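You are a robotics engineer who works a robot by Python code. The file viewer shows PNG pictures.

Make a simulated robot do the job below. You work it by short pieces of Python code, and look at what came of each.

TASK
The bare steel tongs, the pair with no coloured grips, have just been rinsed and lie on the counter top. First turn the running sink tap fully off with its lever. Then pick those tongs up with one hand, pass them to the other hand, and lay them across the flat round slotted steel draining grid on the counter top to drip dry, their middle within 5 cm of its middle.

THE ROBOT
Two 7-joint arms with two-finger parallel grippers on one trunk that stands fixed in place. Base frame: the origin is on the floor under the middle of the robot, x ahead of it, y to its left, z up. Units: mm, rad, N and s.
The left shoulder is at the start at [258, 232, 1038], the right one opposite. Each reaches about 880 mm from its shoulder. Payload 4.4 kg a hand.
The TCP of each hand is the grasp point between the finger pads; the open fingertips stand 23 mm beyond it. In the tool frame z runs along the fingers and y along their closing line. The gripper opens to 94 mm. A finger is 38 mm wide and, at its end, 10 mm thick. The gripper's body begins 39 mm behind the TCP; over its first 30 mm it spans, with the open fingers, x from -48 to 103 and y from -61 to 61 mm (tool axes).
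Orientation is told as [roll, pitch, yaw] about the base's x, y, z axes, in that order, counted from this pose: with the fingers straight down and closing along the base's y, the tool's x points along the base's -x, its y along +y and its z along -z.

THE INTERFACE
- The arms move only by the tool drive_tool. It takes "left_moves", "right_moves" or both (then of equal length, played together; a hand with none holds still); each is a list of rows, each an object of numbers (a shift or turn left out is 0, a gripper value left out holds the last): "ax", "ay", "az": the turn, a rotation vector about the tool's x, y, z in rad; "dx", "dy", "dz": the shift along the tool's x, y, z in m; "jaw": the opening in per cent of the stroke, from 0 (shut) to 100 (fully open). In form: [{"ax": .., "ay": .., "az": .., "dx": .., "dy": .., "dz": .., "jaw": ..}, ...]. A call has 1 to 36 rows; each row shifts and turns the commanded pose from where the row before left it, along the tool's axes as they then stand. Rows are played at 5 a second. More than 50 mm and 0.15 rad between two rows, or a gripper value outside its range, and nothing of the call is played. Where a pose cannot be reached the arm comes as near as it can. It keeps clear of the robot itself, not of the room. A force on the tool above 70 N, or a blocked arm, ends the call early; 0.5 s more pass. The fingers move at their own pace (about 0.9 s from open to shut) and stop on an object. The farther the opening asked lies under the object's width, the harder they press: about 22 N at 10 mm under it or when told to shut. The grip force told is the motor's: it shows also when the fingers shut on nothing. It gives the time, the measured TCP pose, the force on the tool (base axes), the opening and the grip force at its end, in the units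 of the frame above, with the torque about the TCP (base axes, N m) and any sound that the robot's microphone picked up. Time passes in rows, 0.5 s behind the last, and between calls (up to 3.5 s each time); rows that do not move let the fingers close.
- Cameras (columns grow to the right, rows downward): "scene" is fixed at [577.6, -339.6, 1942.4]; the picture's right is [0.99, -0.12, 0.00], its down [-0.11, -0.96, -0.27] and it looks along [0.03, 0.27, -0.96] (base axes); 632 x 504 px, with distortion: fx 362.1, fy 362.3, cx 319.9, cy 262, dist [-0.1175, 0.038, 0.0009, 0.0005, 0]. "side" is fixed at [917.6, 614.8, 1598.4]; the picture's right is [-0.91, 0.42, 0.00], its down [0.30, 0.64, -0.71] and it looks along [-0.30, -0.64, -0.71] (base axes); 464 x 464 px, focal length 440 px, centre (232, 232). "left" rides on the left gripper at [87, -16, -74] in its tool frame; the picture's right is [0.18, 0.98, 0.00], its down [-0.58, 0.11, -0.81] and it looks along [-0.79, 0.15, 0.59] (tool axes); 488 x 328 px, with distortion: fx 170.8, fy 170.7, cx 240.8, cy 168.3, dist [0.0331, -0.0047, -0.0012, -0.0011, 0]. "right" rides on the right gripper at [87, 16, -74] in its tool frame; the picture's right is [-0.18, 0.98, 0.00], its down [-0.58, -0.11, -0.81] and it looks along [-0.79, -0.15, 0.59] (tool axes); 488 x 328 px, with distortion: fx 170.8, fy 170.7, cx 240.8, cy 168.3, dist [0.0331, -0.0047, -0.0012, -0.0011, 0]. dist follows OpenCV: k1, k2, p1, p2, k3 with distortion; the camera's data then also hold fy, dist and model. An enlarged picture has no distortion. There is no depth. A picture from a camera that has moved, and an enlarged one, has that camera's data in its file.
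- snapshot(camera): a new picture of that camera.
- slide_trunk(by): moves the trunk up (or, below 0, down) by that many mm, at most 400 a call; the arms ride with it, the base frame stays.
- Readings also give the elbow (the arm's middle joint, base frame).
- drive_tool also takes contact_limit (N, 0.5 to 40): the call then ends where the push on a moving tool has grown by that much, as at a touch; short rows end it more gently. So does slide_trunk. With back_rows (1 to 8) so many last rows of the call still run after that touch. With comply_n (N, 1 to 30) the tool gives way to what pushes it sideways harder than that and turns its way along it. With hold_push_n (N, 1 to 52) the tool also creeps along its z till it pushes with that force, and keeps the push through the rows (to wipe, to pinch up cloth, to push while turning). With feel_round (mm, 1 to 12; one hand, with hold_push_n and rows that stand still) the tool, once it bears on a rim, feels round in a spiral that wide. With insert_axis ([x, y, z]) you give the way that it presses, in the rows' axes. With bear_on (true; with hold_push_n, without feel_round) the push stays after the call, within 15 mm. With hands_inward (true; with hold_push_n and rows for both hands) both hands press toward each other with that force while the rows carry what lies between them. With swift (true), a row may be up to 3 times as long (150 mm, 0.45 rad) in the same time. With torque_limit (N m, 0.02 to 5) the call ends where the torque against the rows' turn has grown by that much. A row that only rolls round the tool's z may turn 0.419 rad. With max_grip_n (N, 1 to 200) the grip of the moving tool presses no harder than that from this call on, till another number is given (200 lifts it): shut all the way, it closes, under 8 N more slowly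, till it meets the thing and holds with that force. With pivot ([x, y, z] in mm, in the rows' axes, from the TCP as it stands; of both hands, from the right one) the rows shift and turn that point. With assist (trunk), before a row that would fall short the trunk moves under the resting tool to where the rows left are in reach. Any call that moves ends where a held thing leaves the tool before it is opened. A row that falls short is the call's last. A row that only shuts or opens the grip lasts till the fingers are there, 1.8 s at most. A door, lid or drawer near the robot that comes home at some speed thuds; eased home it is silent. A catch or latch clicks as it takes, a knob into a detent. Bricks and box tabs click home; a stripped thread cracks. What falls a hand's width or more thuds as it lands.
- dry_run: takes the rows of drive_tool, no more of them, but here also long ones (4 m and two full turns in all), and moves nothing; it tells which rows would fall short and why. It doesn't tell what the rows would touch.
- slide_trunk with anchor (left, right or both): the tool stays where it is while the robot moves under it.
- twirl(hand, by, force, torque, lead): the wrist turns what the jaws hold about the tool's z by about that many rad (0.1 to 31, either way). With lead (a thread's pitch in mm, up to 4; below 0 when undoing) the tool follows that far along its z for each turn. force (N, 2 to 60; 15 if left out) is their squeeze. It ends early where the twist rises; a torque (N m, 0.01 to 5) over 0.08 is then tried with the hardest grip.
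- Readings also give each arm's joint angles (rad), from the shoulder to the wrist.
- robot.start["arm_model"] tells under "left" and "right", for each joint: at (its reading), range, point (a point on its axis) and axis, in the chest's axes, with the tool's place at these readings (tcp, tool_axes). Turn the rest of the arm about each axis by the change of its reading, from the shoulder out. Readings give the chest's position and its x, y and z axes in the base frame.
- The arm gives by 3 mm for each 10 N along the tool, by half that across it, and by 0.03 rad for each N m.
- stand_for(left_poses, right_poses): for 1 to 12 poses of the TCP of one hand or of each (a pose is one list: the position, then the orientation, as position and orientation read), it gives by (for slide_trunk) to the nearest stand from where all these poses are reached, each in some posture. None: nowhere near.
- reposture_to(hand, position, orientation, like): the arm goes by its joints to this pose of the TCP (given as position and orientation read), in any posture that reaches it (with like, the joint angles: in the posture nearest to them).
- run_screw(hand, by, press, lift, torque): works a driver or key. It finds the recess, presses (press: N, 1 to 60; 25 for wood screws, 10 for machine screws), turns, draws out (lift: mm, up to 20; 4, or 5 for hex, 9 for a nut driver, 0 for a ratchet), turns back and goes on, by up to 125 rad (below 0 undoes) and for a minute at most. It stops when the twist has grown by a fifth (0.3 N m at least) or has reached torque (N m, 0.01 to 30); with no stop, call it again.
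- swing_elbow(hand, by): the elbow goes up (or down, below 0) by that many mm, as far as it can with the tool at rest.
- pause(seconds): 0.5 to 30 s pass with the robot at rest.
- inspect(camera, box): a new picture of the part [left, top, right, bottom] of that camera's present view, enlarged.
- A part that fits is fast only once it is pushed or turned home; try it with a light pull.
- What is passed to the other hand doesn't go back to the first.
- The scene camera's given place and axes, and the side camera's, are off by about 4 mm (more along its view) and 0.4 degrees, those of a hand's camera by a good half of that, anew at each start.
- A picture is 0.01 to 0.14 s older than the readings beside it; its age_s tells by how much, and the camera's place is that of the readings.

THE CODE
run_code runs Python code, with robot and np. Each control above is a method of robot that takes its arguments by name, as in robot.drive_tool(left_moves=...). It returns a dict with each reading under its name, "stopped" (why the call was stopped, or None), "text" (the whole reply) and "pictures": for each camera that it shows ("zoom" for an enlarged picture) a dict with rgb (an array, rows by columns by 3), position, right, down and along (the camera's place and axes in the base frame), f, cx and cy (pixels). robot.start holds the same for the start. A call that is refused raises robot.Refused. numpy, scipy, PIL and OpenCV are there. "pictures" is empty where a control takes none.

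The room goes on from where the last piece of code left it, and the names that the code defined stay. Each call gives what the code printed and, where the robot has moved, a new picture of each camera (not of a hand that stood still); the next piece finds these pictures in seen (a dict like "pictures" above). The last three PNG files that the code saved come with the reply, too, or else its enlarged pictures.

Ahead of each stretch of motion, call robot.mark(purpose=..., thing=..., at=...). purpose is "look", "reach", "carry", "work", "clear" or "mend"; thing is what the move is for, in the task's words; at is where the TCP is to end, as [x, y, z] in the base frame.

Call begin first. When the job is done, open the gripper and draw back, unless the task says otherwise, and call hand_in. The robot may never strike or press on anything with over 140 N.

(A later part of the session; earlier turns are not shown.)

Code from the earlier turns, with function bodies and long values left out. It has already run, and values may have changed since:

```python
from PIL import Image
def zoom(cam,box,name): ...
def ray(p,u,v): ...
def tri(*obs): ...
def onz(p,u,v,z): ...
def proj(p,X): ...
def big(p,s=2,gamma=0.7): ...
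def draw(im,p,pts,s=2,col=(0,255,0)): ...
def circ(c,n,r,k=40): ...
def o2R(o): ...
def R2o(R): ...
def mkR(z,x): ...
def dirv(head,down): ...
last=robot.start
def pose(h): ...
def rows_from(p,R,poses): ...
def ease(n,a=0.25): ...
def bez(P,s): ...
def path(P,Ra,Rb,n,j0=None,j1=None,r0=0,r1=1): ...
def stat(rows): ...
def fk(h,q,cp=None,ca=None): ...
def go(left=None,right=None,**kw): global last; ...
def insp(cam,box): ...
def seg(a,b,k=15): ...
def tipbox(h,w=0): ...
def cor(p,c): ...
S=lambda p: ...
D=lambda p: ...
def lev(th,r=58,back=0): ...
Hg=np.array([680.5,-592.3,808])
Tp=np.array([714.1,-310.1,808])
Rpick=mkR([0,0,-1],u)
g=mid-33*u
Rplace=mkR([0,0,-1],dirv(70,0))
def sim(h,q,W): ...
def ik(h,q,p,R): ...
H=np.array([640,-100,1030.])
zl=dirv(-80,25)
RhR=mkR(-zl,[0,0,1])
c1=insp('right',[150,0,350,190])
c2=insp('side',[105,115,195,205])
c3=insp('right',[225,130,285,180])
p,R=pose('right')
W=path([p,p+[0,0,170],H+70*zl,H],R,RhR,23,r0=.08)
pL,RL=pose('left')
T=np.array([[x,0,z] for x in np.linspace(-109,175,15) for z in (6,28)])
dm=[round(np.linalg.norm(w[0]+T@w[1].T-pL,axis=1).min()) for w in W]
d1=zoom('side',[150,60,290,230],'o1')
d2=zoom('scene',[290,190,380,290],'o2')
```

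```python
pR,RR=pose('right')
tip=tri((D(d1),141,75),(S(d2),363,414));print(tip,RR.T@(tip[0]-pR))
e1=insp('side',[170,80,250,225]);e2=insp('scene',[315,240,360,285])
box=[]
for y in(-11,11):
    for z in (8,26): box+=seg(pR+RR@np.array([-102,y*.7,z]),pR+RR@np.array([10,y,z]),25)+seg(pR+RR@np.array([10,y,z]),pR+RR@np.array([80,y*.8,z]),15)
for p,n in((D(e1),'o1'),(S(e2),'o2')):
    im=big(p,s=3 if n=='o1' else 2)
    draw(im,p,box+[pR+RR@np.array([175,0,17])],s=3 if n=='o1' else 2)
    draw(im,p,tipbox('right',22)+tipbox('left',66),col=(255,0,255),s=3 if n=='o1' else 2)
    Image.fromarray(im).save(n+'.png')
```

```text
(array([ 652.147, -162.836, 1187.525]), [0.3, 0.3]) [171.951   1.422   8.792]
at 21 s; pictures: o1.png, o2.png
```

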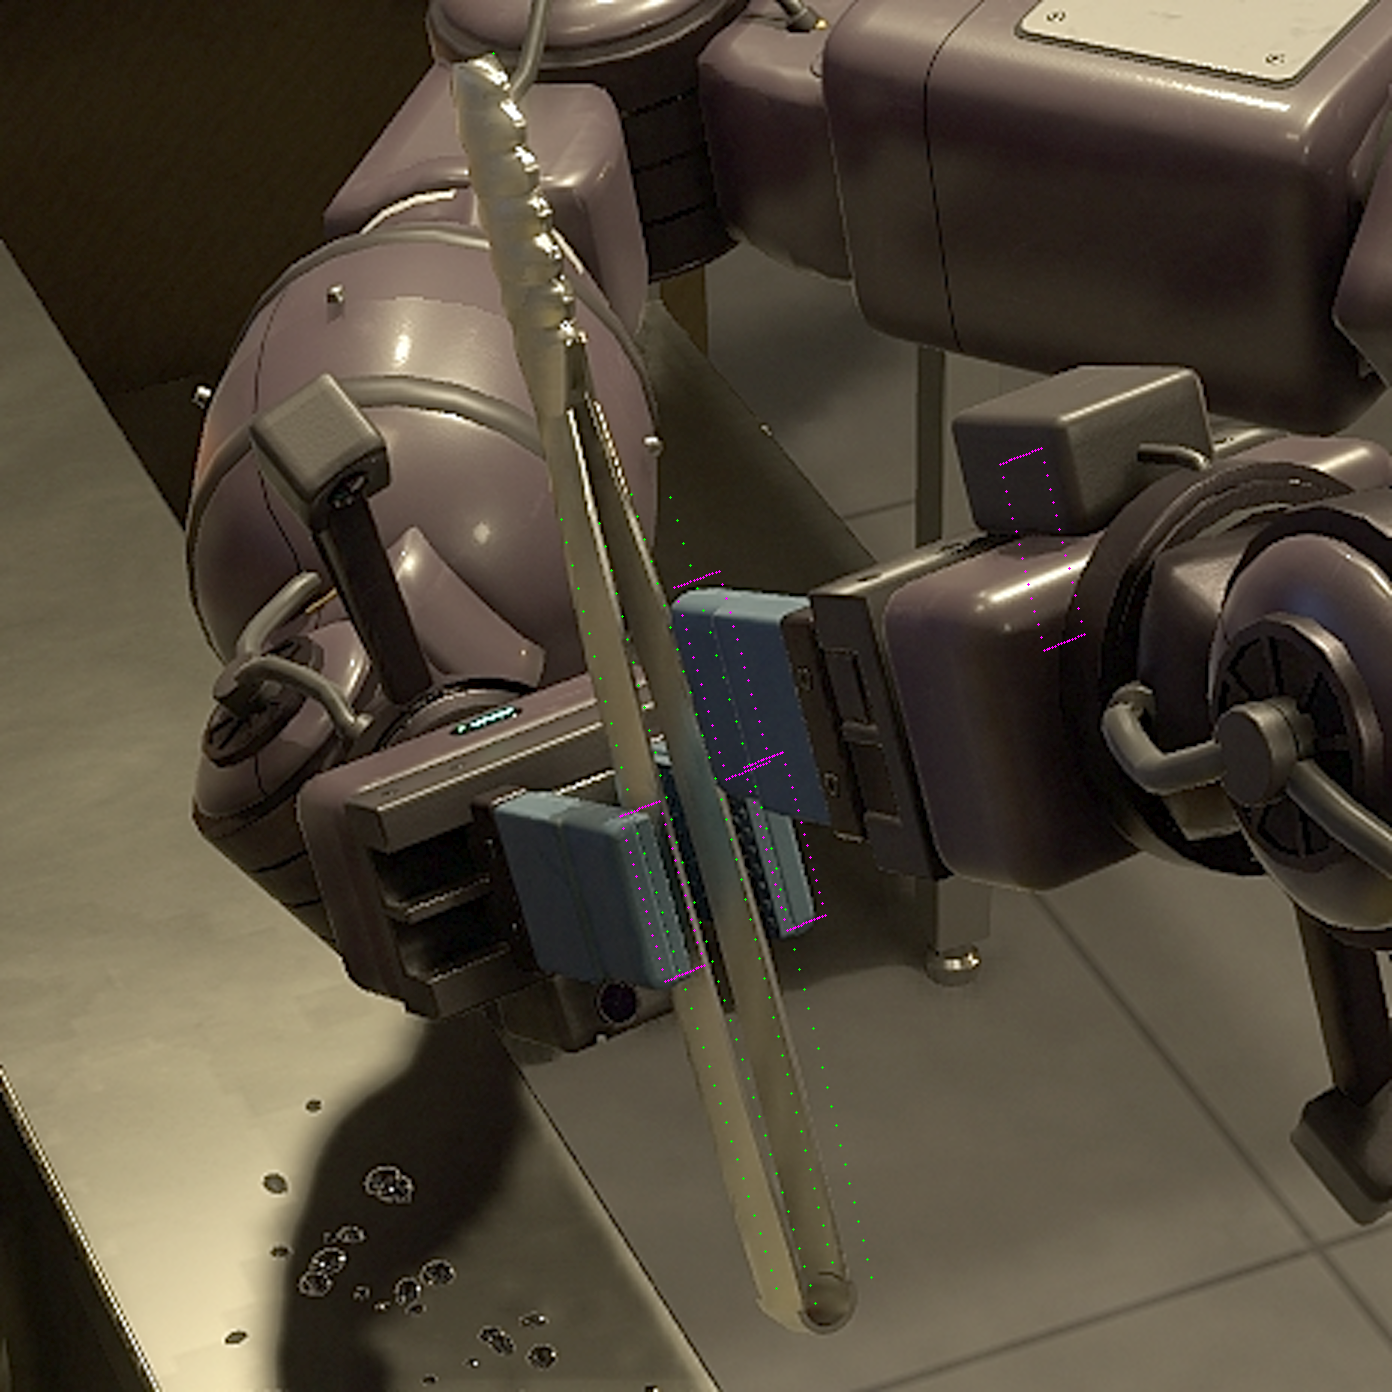

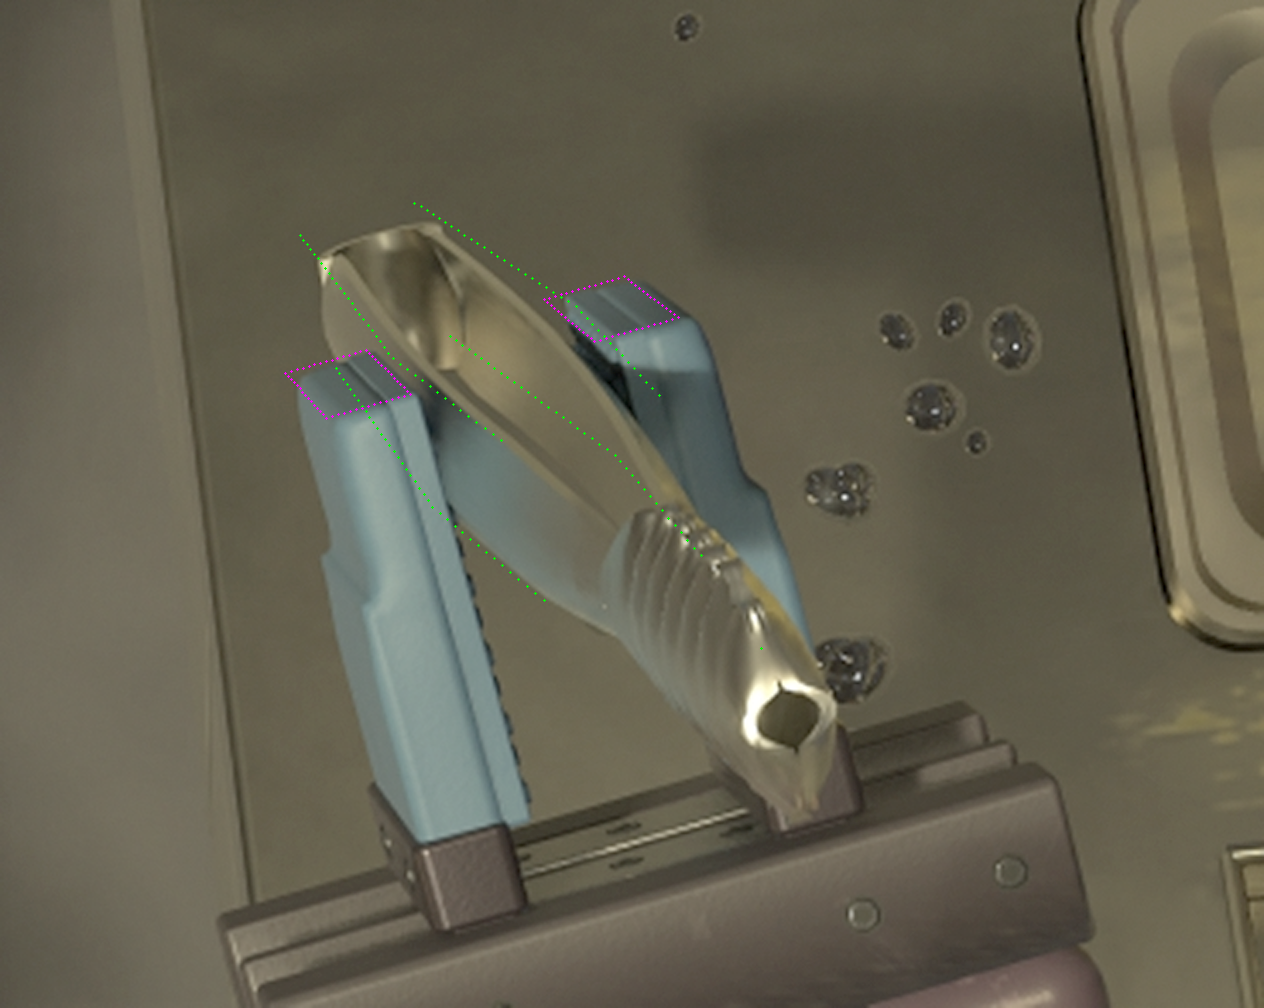

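```python
pR,RR=pose('right');pL,RL=pose('left')
ax=RR@np.array([1,0,-0.0217]);ax/=np.linalg.norm(ax)
zz=-RR[:,2];zz=zz-ax*(zz@ax)
RhL2=mkR(zz,-ax)
plh=pR+RR@np.array([54,0.3,29.0])
W=path([pL,plh],RL,RhL2,9,70,55)+[(plh,RhL2,55)]
t=robot.dry_run(left_moves=rows_from(pL,RL,W+[(plh,RhL2,20)]))['text'];print(t,plh)
if t.strip().startswith('every row'):
    robot.mark(purpose='reach',thing='bare steel tongs',at=[float(x) for x in plh])
    r=go(left=W+[(plh,RhL2,0)])
    pR,RR=pose('right');pL,RL=pose('left');print(RR.T@(pL-pR))
    d1=zoom('side',[160,80,270,225],'o1');d2=zoom('scene',[305,225,375,295],'o2')
```

```text
every row is in reach [ 639.969  -96.021 1088.988]
L (11, np.float64(15.6), np.float64(0.003))
time_s: 24.8
left_position: [641.4, -98.6, 1087.9]
left_orientation: [0.014, -1.118, -1.413]
left_contact_force: [-2.4, 0.3, 0.1]
left_mean force: [-0.7, 0.04, 0.1]
left_ft_torque: [-0.03, 0.01, 0.03]
left_width: 20.3
left_gripper_force: 22.1
left_joint angles: [2.447, 1.056, -1.244, 2.073, 1.55, -0.576, 0.344]
left_elbow: [588.2, 388.8, 1116.7]
right_position: [641.0, -99.8, 1027.9]
right_orientation: [3.138, 1.135, 1.741]
right_contact_force: [0.9, -0.6, -0.3]
right_mean force: [0.67, 0.07, -0.68]
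right_ft_torque: [0.03, 0.1, 0.0]
right_width: 22.0
right_gripper_force: 21.9
right_joint angles: [1.648, 1.408, -0.937, 2.1, 0.553, 0.785, -2.122]
right_elbow: [478.6, -538.3, 977.7]
left joints allow a turn about the tool's z of: [3.316, -2.618]
trunk travel left (down, up): [-38.0, 350.0]
chest position: [210.4, 0.4, 1030.0]
chest axes: [[0.7211, 0.0, -0.6929], [0.0, 1.0, 0.0], [0.6929, 0.0, 0.7211]]
[53.921  0.692 26.336]
o1 (464, 464, 3) {'position': array([ 917.6,  614.8, 1598.4]), 'right': array([-0.906,  0.422,  0.   ]), 'down': array([ 0.298,  0.639, -0.709]), 'along': array([-0.299, -0.642, -0.706]), 'f': 1409.2, 'cx': 286.4, 'cy': 486.4, 'age_s': 0.052}
o2 (504, 632, 3) {'position': array([ 577.6, -339.6, 1942.4]), 'right': array([ 0.993, -0.117,  0.   ]), 'down': array([-0.113, -0.957, -0.268]), 'along': array([ 0.032,  0.266, -0.963]), 'f': 2601.9, 'cx': 171.0, 'cy': 266.6, 'age_s': 0.029}
at 25 s; pictures: scene, left, side, o1.png, o2.png
```

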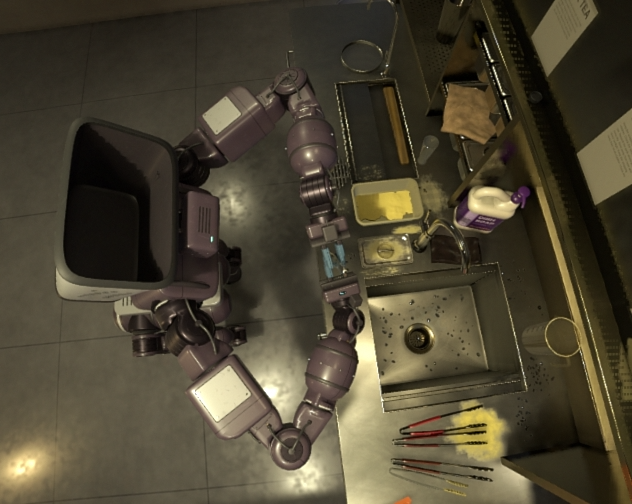

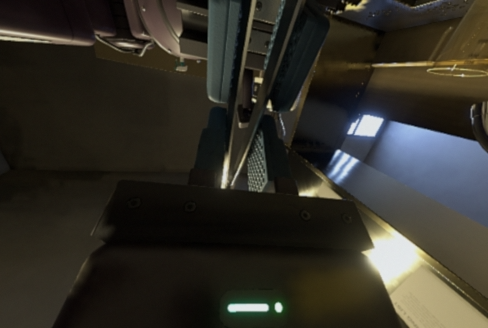

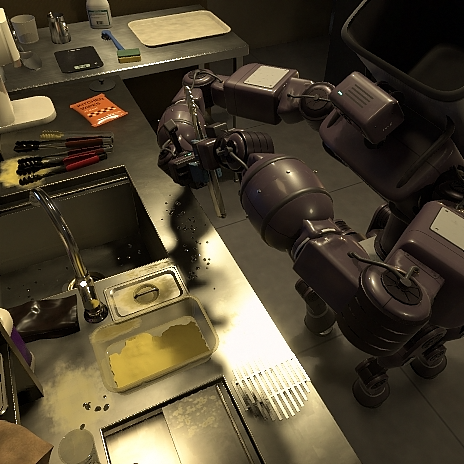

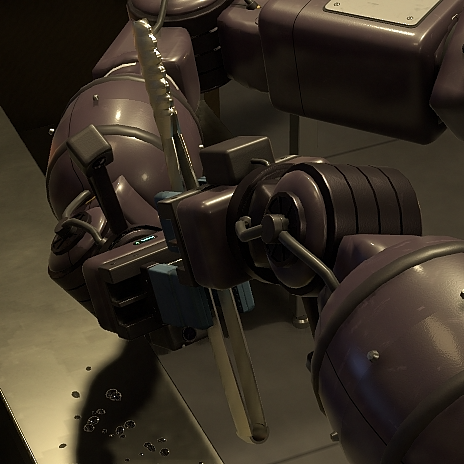

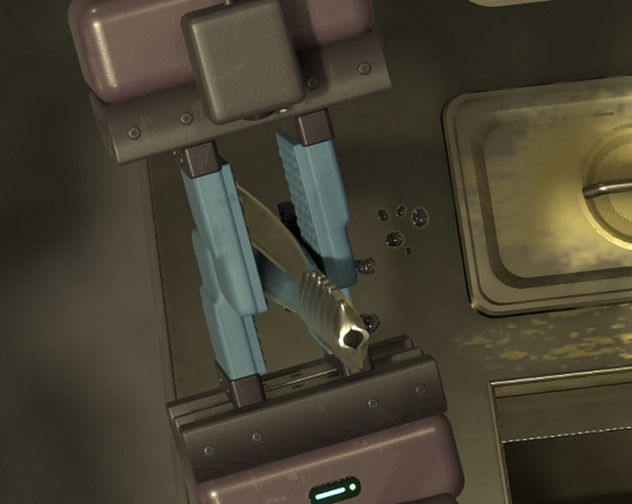

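```python
pR,RR=pose('right');pL,RL=pose('left')
G=np.array([684.1,291.2,811.])
pplace=G-20*dirv(70,0)+[0,0,23];ppp=pplace+[0,0,30]
WL=path([pL,pL+[-5,150,0],ppp+[0,-10,130],ppp],RL,Rplace,21,r0=.03,r1=.85)
T=np.array([[x,0,z] for x in np.linspace(-120,165,15) for z in (2,28)])
for w in WL[::2]:
    X=w[0]+T@w[1].T;print(X[1].round(),X[-1].round())
prb=pR-140*RR[:,2]+[-30,0,45]
WR=[(pR,RR,65)]+path([pR,pR-70*RR[:,2],prb],RR,RR,8,65,100)
t1=robot.dry_run(right_moves=rows_from(pR,RR,WR))['text'];print(t1)
assert t1.startswith('every row')
robot.mark(purpose='clear',thing='bare steel tongs',at=[float(x) for x in prb])
r=go(right=WR)
pL,RL=pose('left')
t2=robot.dry_run(left_moves=rows_from(pL,RL,WL+[(pplace,Rplace)]))['text'];print(t2)
if r['stopped'] is None and 17<last['left_width']<24 and t2.startswith('every row'):
    robot.mark(purpose='carry',thing='bare steel tongs',at=[float(x) for x in pplace])
    r=go(left=WL)
f1=zoom('side',[190,270,384,464],'o1');f2=zoom('scene',[275,115,385,235],'o2')
```

```text
[ 654. -170. 1184.] [634. -47. 927.]
[ 651. -148. 1178.] [636. -11. 929.]
[ 647. -113. 1159.] [643.  58. 932.]
[ 643.  -71. 1130.] [654. 135. 933.]
[ 640.  -27. 1093.] [669. 207. 933.]
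[ 637.   19. 1051.] [685. 273. 931.]
[ 636.   65. 1001.] [702. 331. 925.]
[634. 109. 945.] [719. 380. 914.]
[634. 145. 887.] [732. 413. 887.]
[636. 157. 852.] [733. 425. 852.]
[636. 160. 836.] [734. 427. 836.]
every row is in reach
R (9, np.float64(20.3), np.float64(0.0))
time_s: 27.9
left_position: [641.5, -98.7, 1087.6]
left_orientation: [0.019, -1.119, -1.416]
left_contact_force: [0.3, -0.1, 0.1]
left_ft_torque: [0.01, 0.0, 0.02]
left_width: 20.3
left_gripper_force: 21.8
left_joint angles: [2.447, 1.056, -1.244, 2.075, 1.548, -0.576, 0.346]
left_elbow: [589.7, 389.7, 1118.1]
right_position: [632.4, -225.1, 1014.3]
right_orientation: [-3.141, 1.139, 1.745]
right_contact_force: [-0.2, -0.2, 0.4]
right_ft_torque: [-0.03, -0.02, 0.03]
right_width: 94.0
right_gripper_force: 0.1
right_joint angles: [1.463, 1.696, -0.902, 2.046, 0.583, 1.155, -2.098]
right_elbow: [398.9, -585.0, 1035.2]
right joints allow a turn about the tool's z of: [5.236, -2.618]
trunk travel left (down, up): [-38.0, 350.0]
chest position: [210.5, 0.4, 1029.7]
chest axes: [[0.7205, 0.0, -0.6934], [0.0, 1.0, 0.0], [0.6934, 0.0, 0.7205]]
every row is in reach
L (21, np.float64(27.9), np.float64(0.089))
time_s: 32.6
left_position: [677.3, 273.9, 863.9]
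left_orientation: [-0.004, -0.001, -1.921]
left_contact_force: [-0.6, 0.7, -0.9]
left_ft_torque: [0.02, -0.01, 0.0]
left_width: 20.3
left_gripper_force: 22.4
left_joint angles: [2.159, 1.576, -1.417, 2.08, 1.656, -1.415, -0.923]
left_elbow: [467.0, 546.6, 1078.6]
right_position: [632.8, -224.9, 1014.6]
right_orientation: [3.14, 1.139, 1.745]
right_contact_force: [-0.1, 1.0, 0.4]
right_ft_torque: [-0.03, -0.02, 0.02]
right_width: 94.0
right_gripper_force: 0.1
right_joint angles: [1.463, 1.695, -0.902, 2.044, 0.581, 1.155, -2.096]
right_elbow: [397.7, -583.1, 1034.7]
left joints allow a turn about the tool's z of: [2.094, -3.84]
trunk travel left (down, up): [-38.0, 350.0]
chest position: [210.4, 0.4, 1029.9]
chest axes: [[0.7208, 0.0, -0.6931], [0.0, 1.0, 0.0], [0.6931, 0.0, 0.7208]]
o1 (464, 464, 3) {'position': array([ 917.6,  614.8, 1598.4]), 'right': array([-0.906,  0.422,  0.   ]), 'down': array([ 0.298,  0.639, -0.709]), 'along': array([-0.299, -0.642, -0.706]), 'f': 1053.3, 'cx': 100.5, 'cy': -90.9, 'age_s': 0.033}
o2 (504, 632, 3) {'position': array([ 577.6, -339.6, 1942.4]), 'right': array([ 0.993, -0.117,  0.   ]), 'down': array([-0.113, -0.957, -0.268]), 'along': array([ 0.032,  0.266, -0.963]), 'f': 1479.1, 'cx': 273.7, 'cy': 614.5, 'age_s': 0.043}
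at 33 s; pictures: scene, right, left, side, o1.png, o2.png
```

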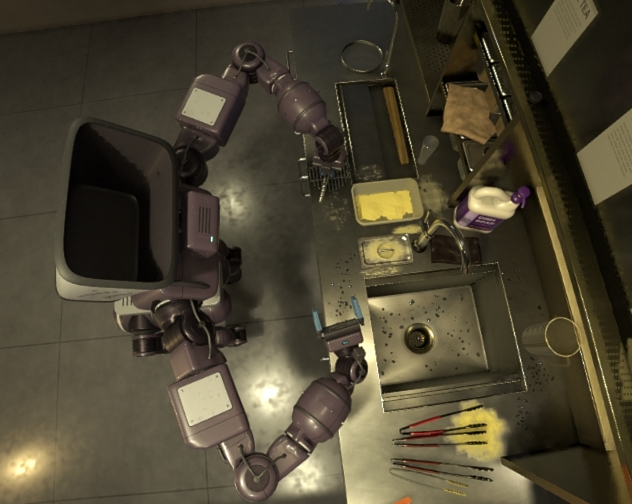

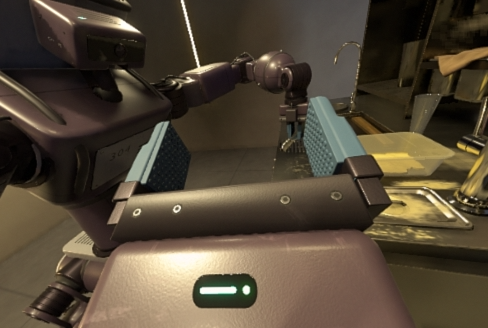

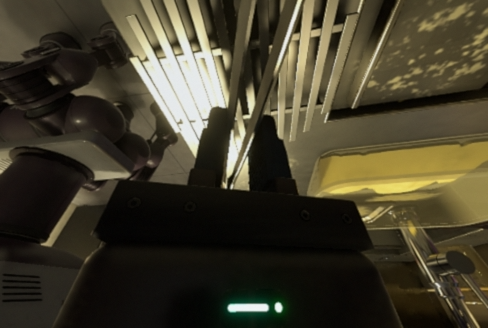

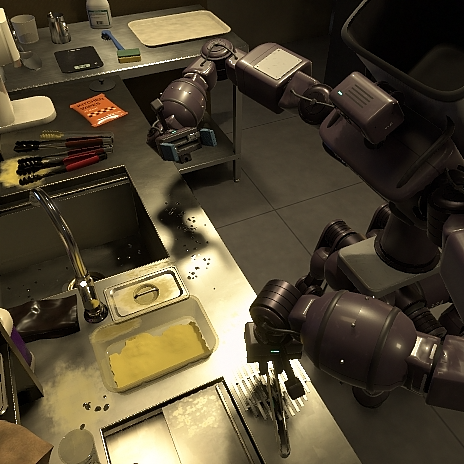

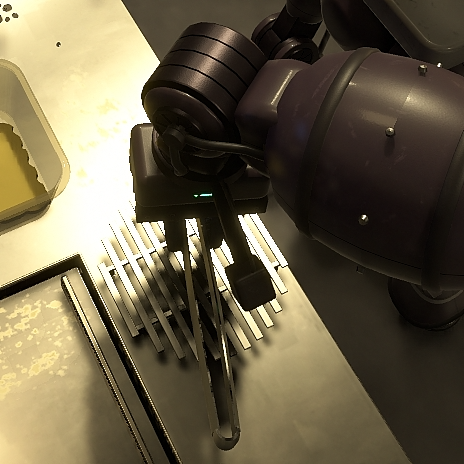

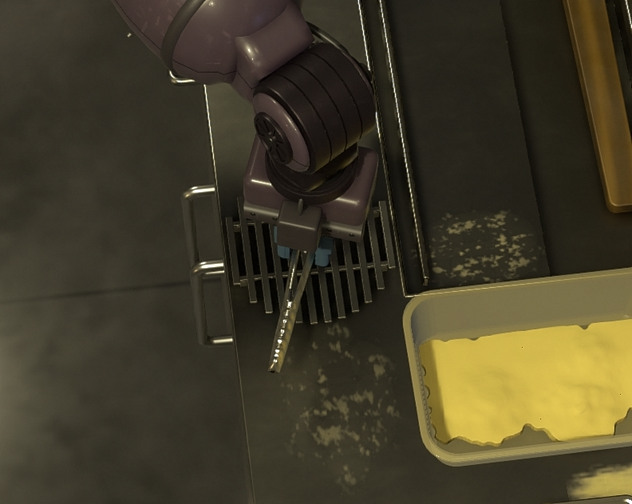

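```python
pL,RL=pose('left')
g1=insp('side',[225,345,340,464]);g2=insp('left',[110,0,380,180]);g3=insp('right',[268,112,318,162])
gp=[[618.5,323,810.6],[617.6,259.6,810.3],[750.6,322.7,811.5],[749.9,259.5,810.1]]
box=circ(pL+RL@np.array([155,0,4]),RL[:,2]+1e-3,8,16)+circ(pL+RL@np.array([155,0,24]),RL[:,2]+1e-3,8,16)+[pL+RL@np.array([-118,0,14])]
for p,n in((D(g1),'o1'),(g2,'o2'),(g3,'o3')):
    im=big(p,gamma=.9)
    draw(im,p,box if n!='o2' else box[-1:])
    draw(im,p,gp+circ(G,[0,0,1],72,60),col=(255,0,0))
    draw(im,p,tipbox('left',20.3),col=(255,0,255))
    Image.fromarray(im).save(n+'.png')
def onplane(p,u,v):
    o,d=ray(p,u,v);n=RL[:,1];return RL.T@(o+d*((pL-o)@n)/(d@n)-pL)
print(onplane(D(f1),226,449))
```

```text
[159.191   0.     41.11 ]
at 33 s; pictures: o1.png, o2.png, o3.png
```

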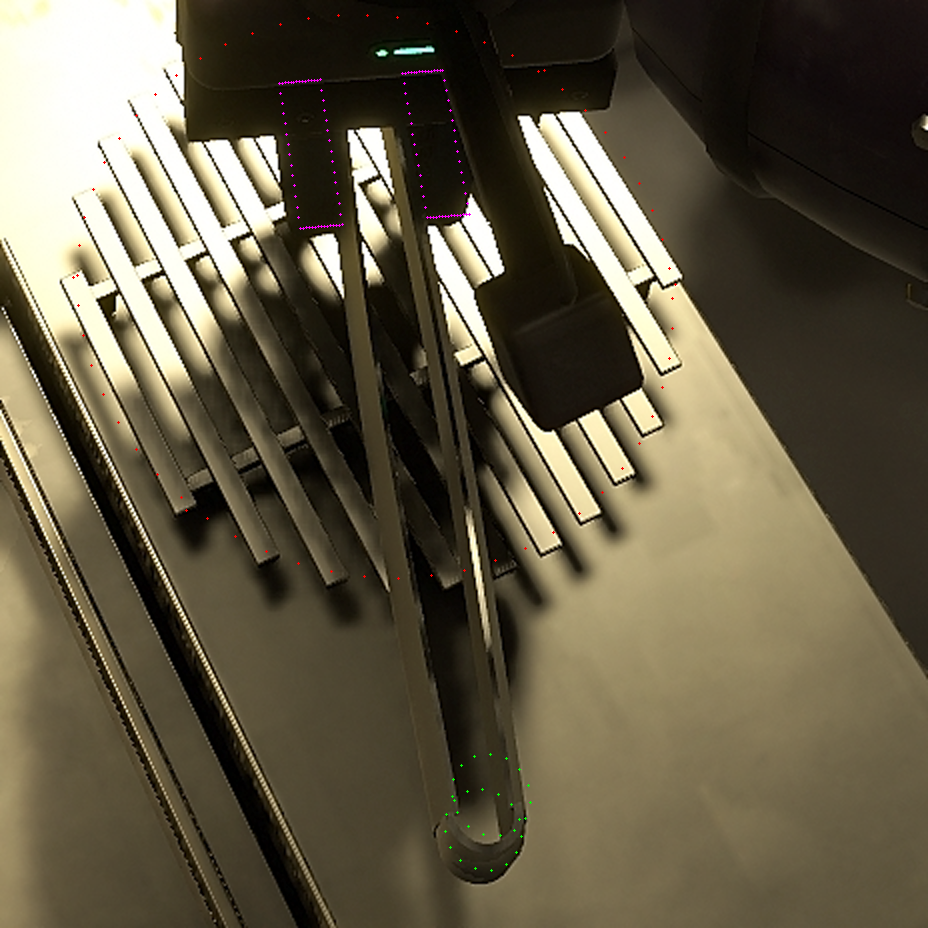

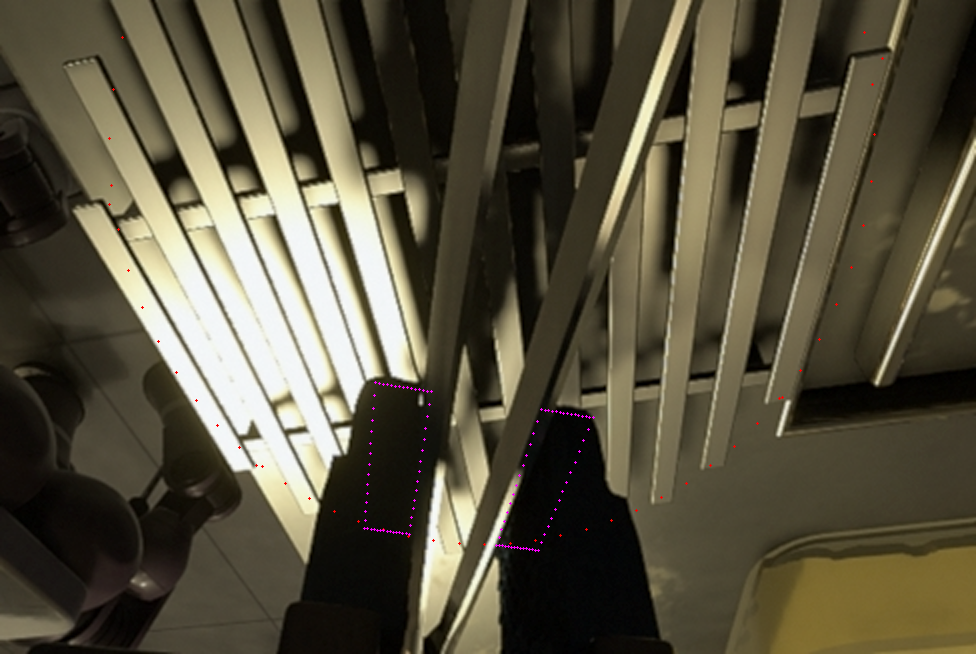

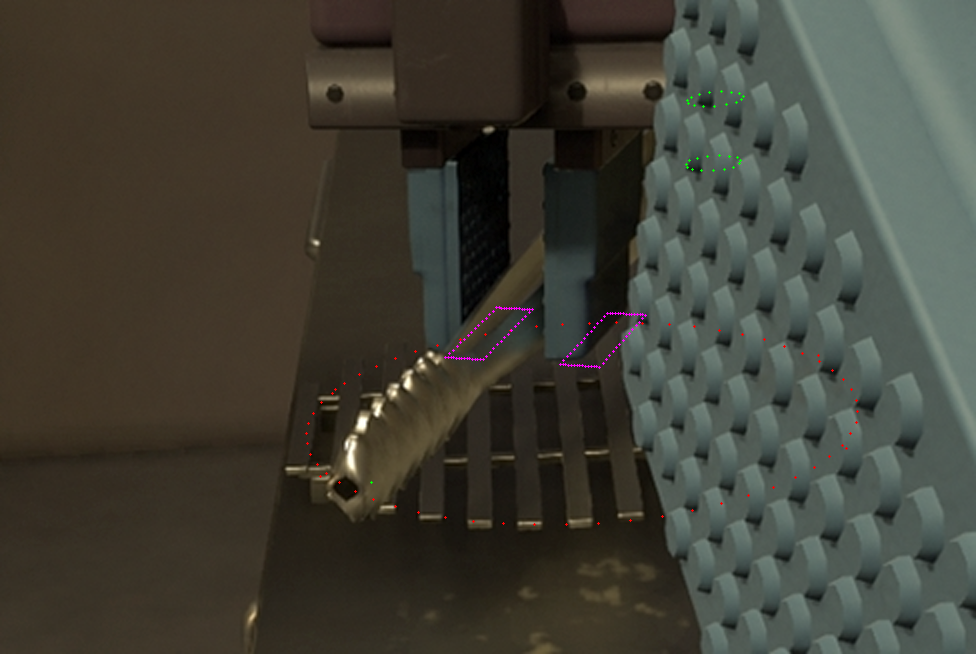

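```python
pL,RL=pose('left')
xy=np.array([678.5,273.0])
W=[(np.r_[xy,z],Rplace) for z in (859,854,849,844,840,838,836.5,835,833.8,832.6,831.4,830.2)]
robot.mark(purpose='carry',thing='bare steel tongs',at=[678.5,273.0,834.0])
r=go(left=W,contact_limit=4)
f1=zoom('side',[225,345,340,464],'o1');f2=zoom('right',[268,117,318,167],'o2');f3=zoom('left',[110,0,380,180],'o3')
```

```text
L (12, np.float64(5.1), np.float64(0.004))
time_s: 34.5
left_position: [677.7, 271.7, 840.7]
left_orientation: [-0.004, -0.001, -1.921]
left_contact_force: [-0.2, -0.4, 0.4]
left_ft_torque: [-0.08, 0.01, 0.01]
left_width: 20.3
left_gripper_force: 21.8
left_joint angles: [2.117, 1.559, -1.426, 2.075, 1.618, -1.375, -0.915]
left_elbow: [471.3, 542.7, 1066.0]
right_position: [632.8, -224.8, 1014.4]
right_orientation: [3.142, 1.139, 1.745]
right_contact_force: [1.0, -0.1, 0.1]
right_ft_torque: [0.01, -0.01, 0.0]
right_width: 94.0
right_gripper_force: 0.1
right_joint angles: [1.463, 1.695, -0.902, 2.044, 0.583, 1.155, -2.098]
right_elbow: [397.7, -583.1, 1034.7]
left joints allow a turn about the tool's z of: [2.094, -3.84]
trunk travel left (down, up): [-39.0, 350.0]
chest position: [210.4, 0.4, 1029.8]
chest axes: [[0.7207, 0.0, -0.6933], [0.0, 1.0, 0.0], [0.6933, 0.0, 0.7207]]
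stopped in row 7 (left hand): the force on the tool changed by as much as was asked; the commanded pose now lies on the row's line, as far along as the tool got
o1 (464, 464, 3) {'position': array([ 917.6,  614.8, 1598.4]), 'right': array([-0.906,  0.422,  0.   ]), 'down': array([ 0.298,  0.639, -0.709]), 'along': array([-0.299, -0.642, -0.706]), 'f': 1717.1, 'cx': 35.1, 'cy': -440.6, 'age_s': 0.032}
o2 (327, 488, 3) {'position': array([ 665.2, -322.9, 1062.8]), 'right': array([ 0.954,  0.248, -0.167]), 'down': array([-0.021, -0.5  , -0.866]), 'along': array([-0.298,  0.83 , -0.472]), 'f': 1122.5, 'cx': -97.5, 'cy': 335.8, 'age_s': 0.043}
o3 (327, 488, 3) {'position': array([693.6, 361.3, 914.8]), 'right': array([ 0.987, -0.163, -0.002]), 'down': array([-0.095, -0.583,  0.807]), 'along': array([-0.133, -0.796, -0.59 ]), 'f': 314.3, 'cx': 236.0, 'cy': 301.6, 'age_s': 0.031}
at 34 s; pictures: scene, left, side, o1.png, o2.png, o3.png
```

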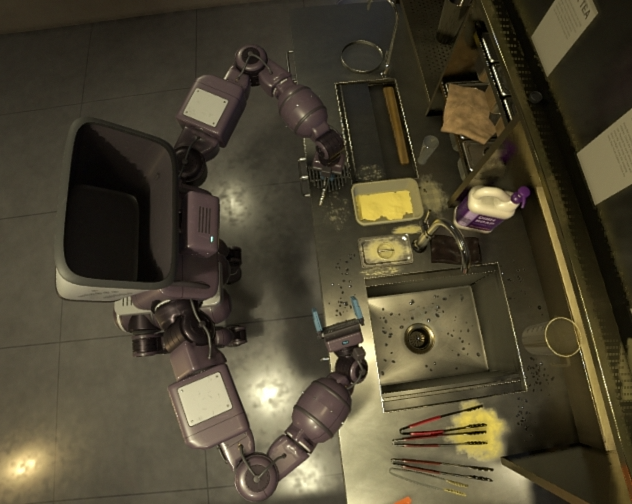

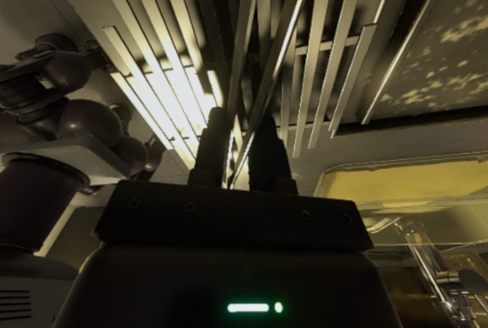

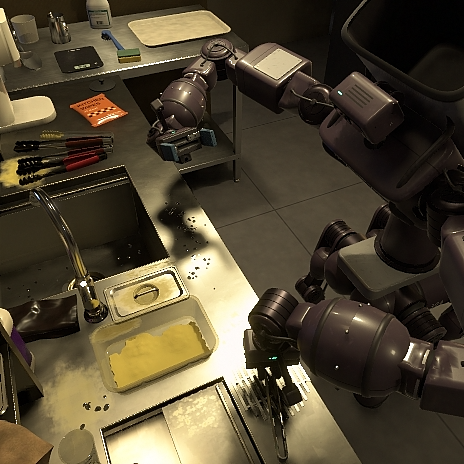

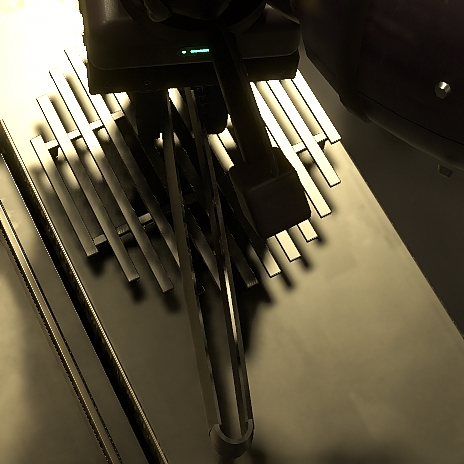

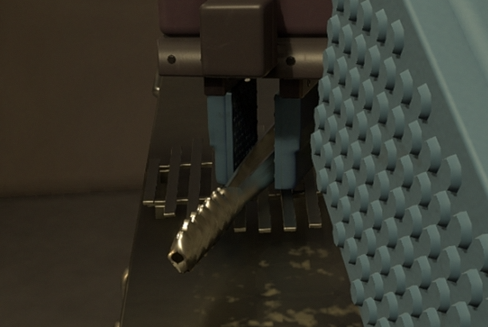

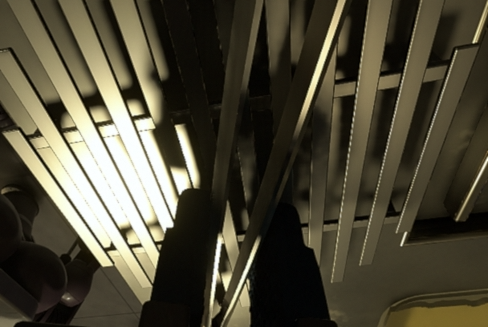

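```python
pL,RL=pose('left')
pup=pL+[-55,10,170]
W=[(pL,RL,j) for j in (30,39,58)]+path([pL,pL+[0,0,100],pup],RL,RL,9,58,100)
robot.mark(purpose='clear',thing='bare steel tongs',at=[float(x) for x in pup])
r=go(left=W)
h1=zoom('side',[190,300,354,464],'o1');h2=zoom('scene',[275,115,385,235],'o2');h3=zoom('left',[110,0,380,180],'o3')
```

```text
L (12, np.float64(25.4), np.float64(0.0))
time_s: 38.3
left_position: [621.9, 283.7, 1012.3]
left_orientation: [-0.002, -0.001, -1.921]
left_contact_force: [0.0, -0.2, -0.5]
left_ft_torque: [0.0, -0.01, 0.02]
left_width: 94.0
left_gripper_force: 0.2
left_joint angles: [2.361, 1.712, -1.234, 2.173, 1.925, -1.695, -0.892]
left_elbow: [421.2, 563.4, 1118.8]
right_position: [632.9, -224.7, 1014.3]
right_orientation: [3.142, 1.139, 1.747]
right_contact_force: [0.2, 0.1, -1.0]
right_ft_torque: [0.01, -0.01, 0.03]
right_width: 94.0
right_gripper_force: 0.1
right_joint angles: [1.461, 1.691, -0.904, 2.04, 0.579, 1.157, -2.098]
right_elbow: [401.5, -585.9, 1034.8]
left joints allow a turn about the tool's z of: [2.094, -3.84]
trunk travel left (down, up): [-39.0, 350.0]
chest position: [209.2, -0.8, 1030.2]
chest axes: [[0.7228, 0.0, -0.6911], [0.0, 1.0, 0.0], [0.6911, 0.0, 0.7228]]
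o1 (464, 464, 3) {'position': array([ 917.6,  614.8, 1598.4]), 'right': array([-0.906,  0.422,  0.   ]), 'down': array([ 0.298,  0.639, -0.709]), 'along': array([-0.299, -0.642, -0.706]), 'f': 1246.0, 'cx': 118.8, 'cy': -192.4, 'age_s': 0.048}
o2 (504, 632, 3) {'position': array([ 577.6, -339.6, 1942.4]), 'right': array([ 0.993, -0.117,  0.   ]), 'down': array([-0.113, -0.957, -0.268]), 'along': array([ 0.032,  0.266, -0.963]), 'f': 1479.1, 'cx': 273.7, 'cy': 614.5, 'age_s': 0.024}
o3 (327, 488, 3) {'position': array([ 637.4,  372.1, 1085. ]), 'right': array([ 0.986, -0.165, -0.002]), 'down': array([-0.095, -0.581,  0.808]), 'along': array([-0.135, -0.797, -0.588]), 'f': 314.3, 'cx': 236.0, 'cy': 301.6, 'age_s': 0.047}
at 38 s; pictures: scene, left, side, o1.png, o2.png, o3.png
```

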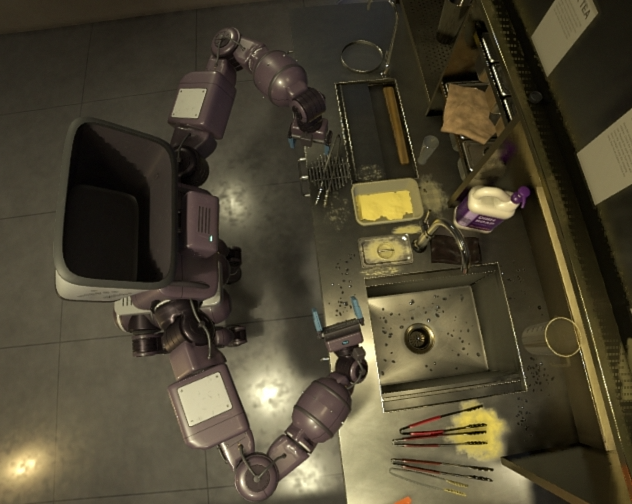

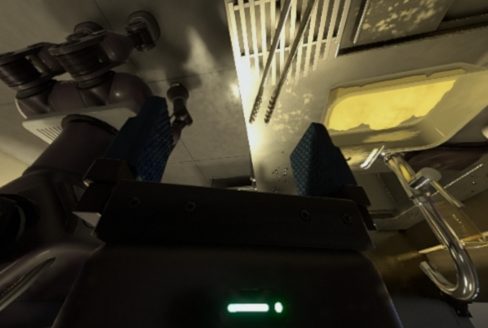

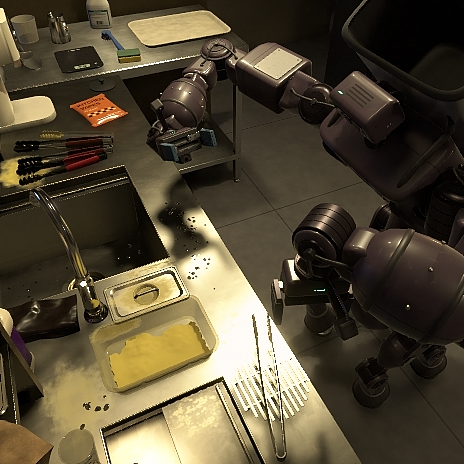

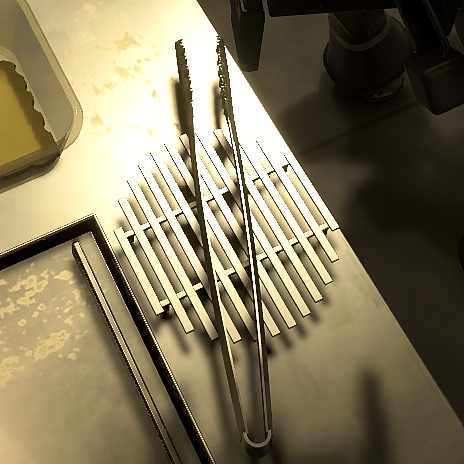

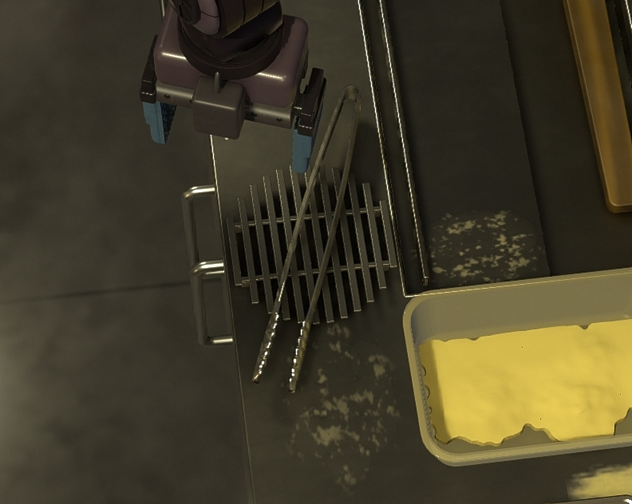

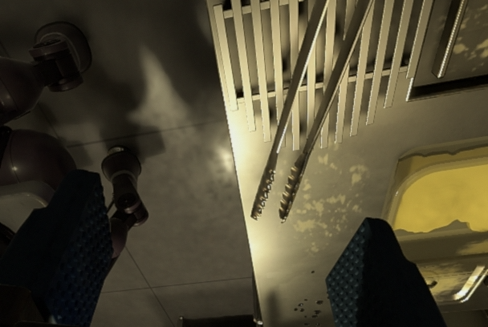

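```python
hg=tri((S(h2),354,86),(D(h1),258,446));t1=tri((S(h2),256,381),(D(h1),220,38));t2=tri((S(h2),292,391),(D(h1),179,42))
print(hg,t1,t2);m=(hg[0]+(t1[0]+t2[0])/2)/2;print(m,np.linalg.norm((m-G)[:2]))
k1=zoom('side',[10,170,170,330],'o1');k2=zoom('scene',[380,195,500,345],'o2')
print(proj(D(k1),[950.1,43.4,962.8]),proj(S(k2),[950.1,43.4,962.8]))
Image.fromarray(np.hstack([robot.start['pictures']['scene']['rgb'][:,290:],seen['scene']['rgb'][:,290:]])).resize((1368,1008)).save('o3.png')
```

```text
(array([738.551, 423.785, 833.01 ]), [0.5, 0.5]) (array([622.718, 162.849, 825.588]), [0.1, 0.1]) (array([651.058, 151.679, 823.125]), [0.1, 0.1])
[687.719 290.525 828.683] 3.6818666821061172
o1 (464, 464, 3) {'position': array([ 917.6,  614.8, 1598.4]), 'right': array([-0.906,  0.422,  0.   ]), 'down': array([ 0.298,  0.639, -0.709]), 'along': array([-0.299, -0.642, -0.706]), 'f': 1277.1, 'cx': 643.8, 'cy': 179.8, 'age_s': 0.048}
o2 (504, 632, 3) {'position': array([ 577.6, -339.6, 1942.4]), 'right': array([ 0.993, -0.117,  0.   ]), 'down': array([-0.113, -0.957, -0.268]), 'along': array([ 0.032,  0.266, -0.963]), 'f': 1178.3, 'cx': -85.0, 'cy': 225.3, 'age_s': 0.024}
[212.592 329.936] [276.722  57.995]
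at 38 s; pictures: o1.png, o2.png, o3.png
```

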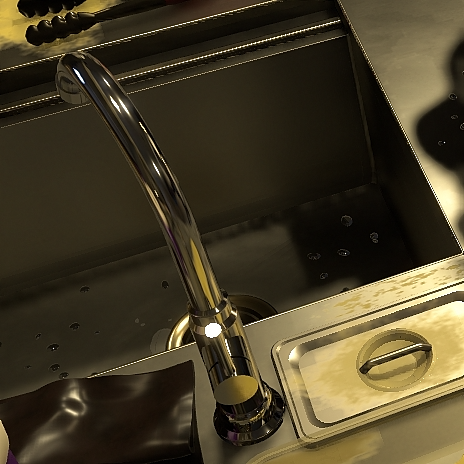

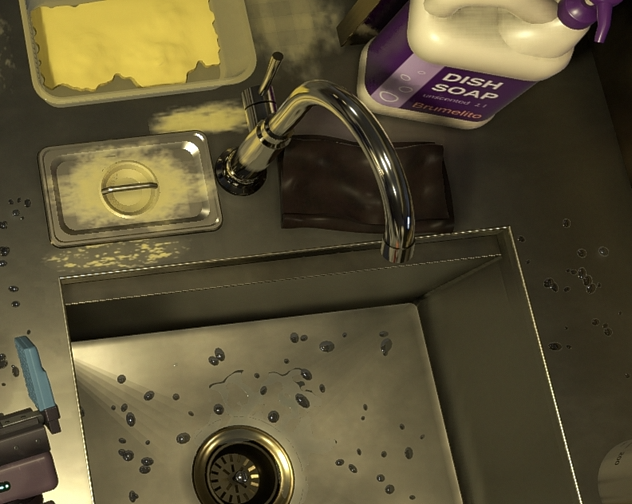

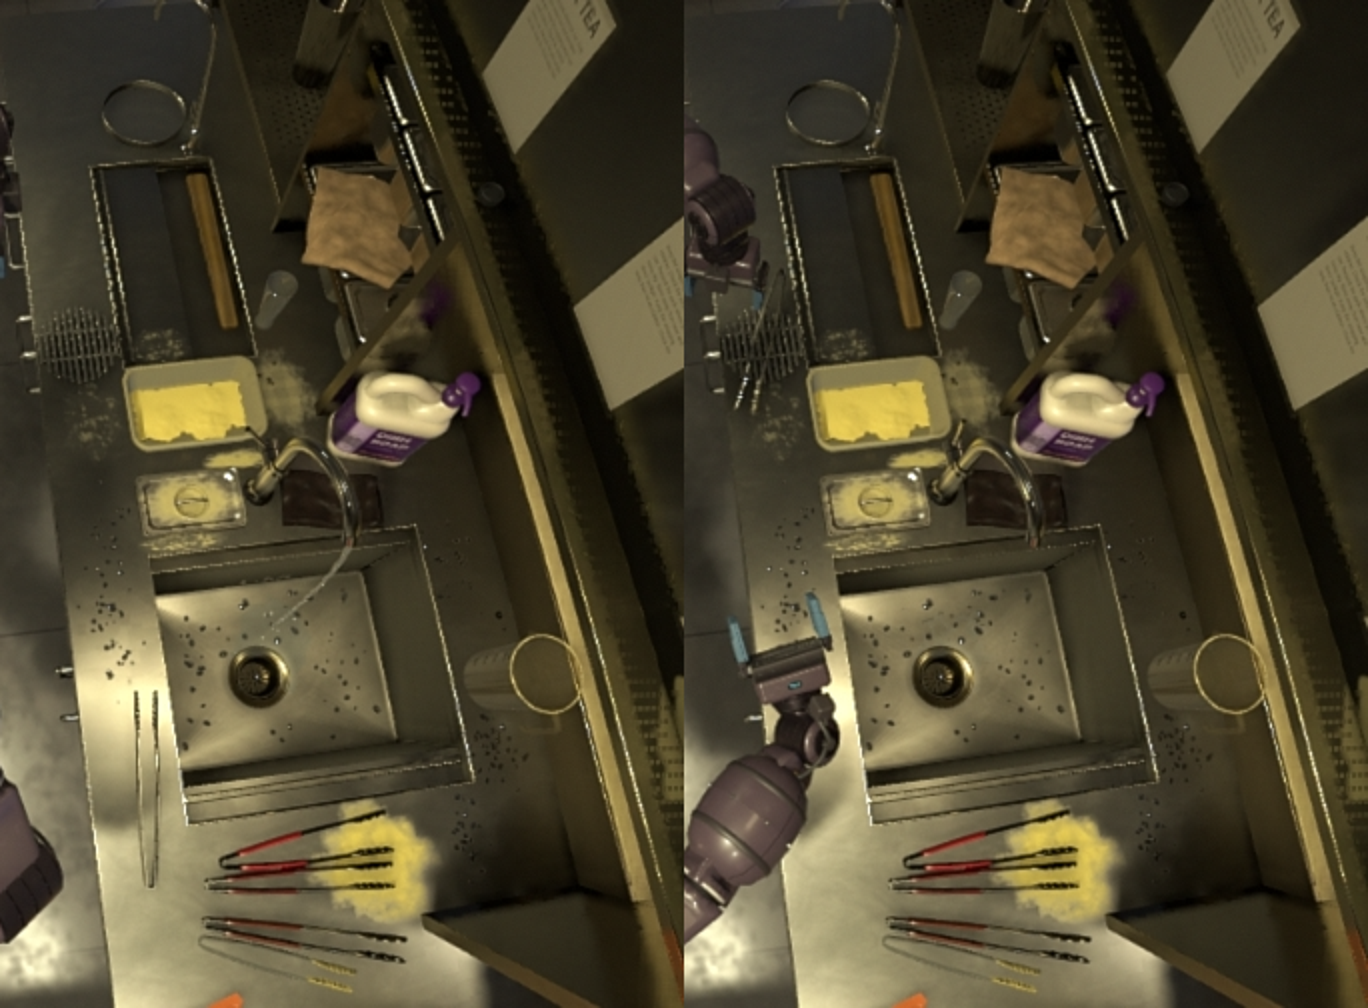

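Request:
hand_in()

```text
Handed in.
```

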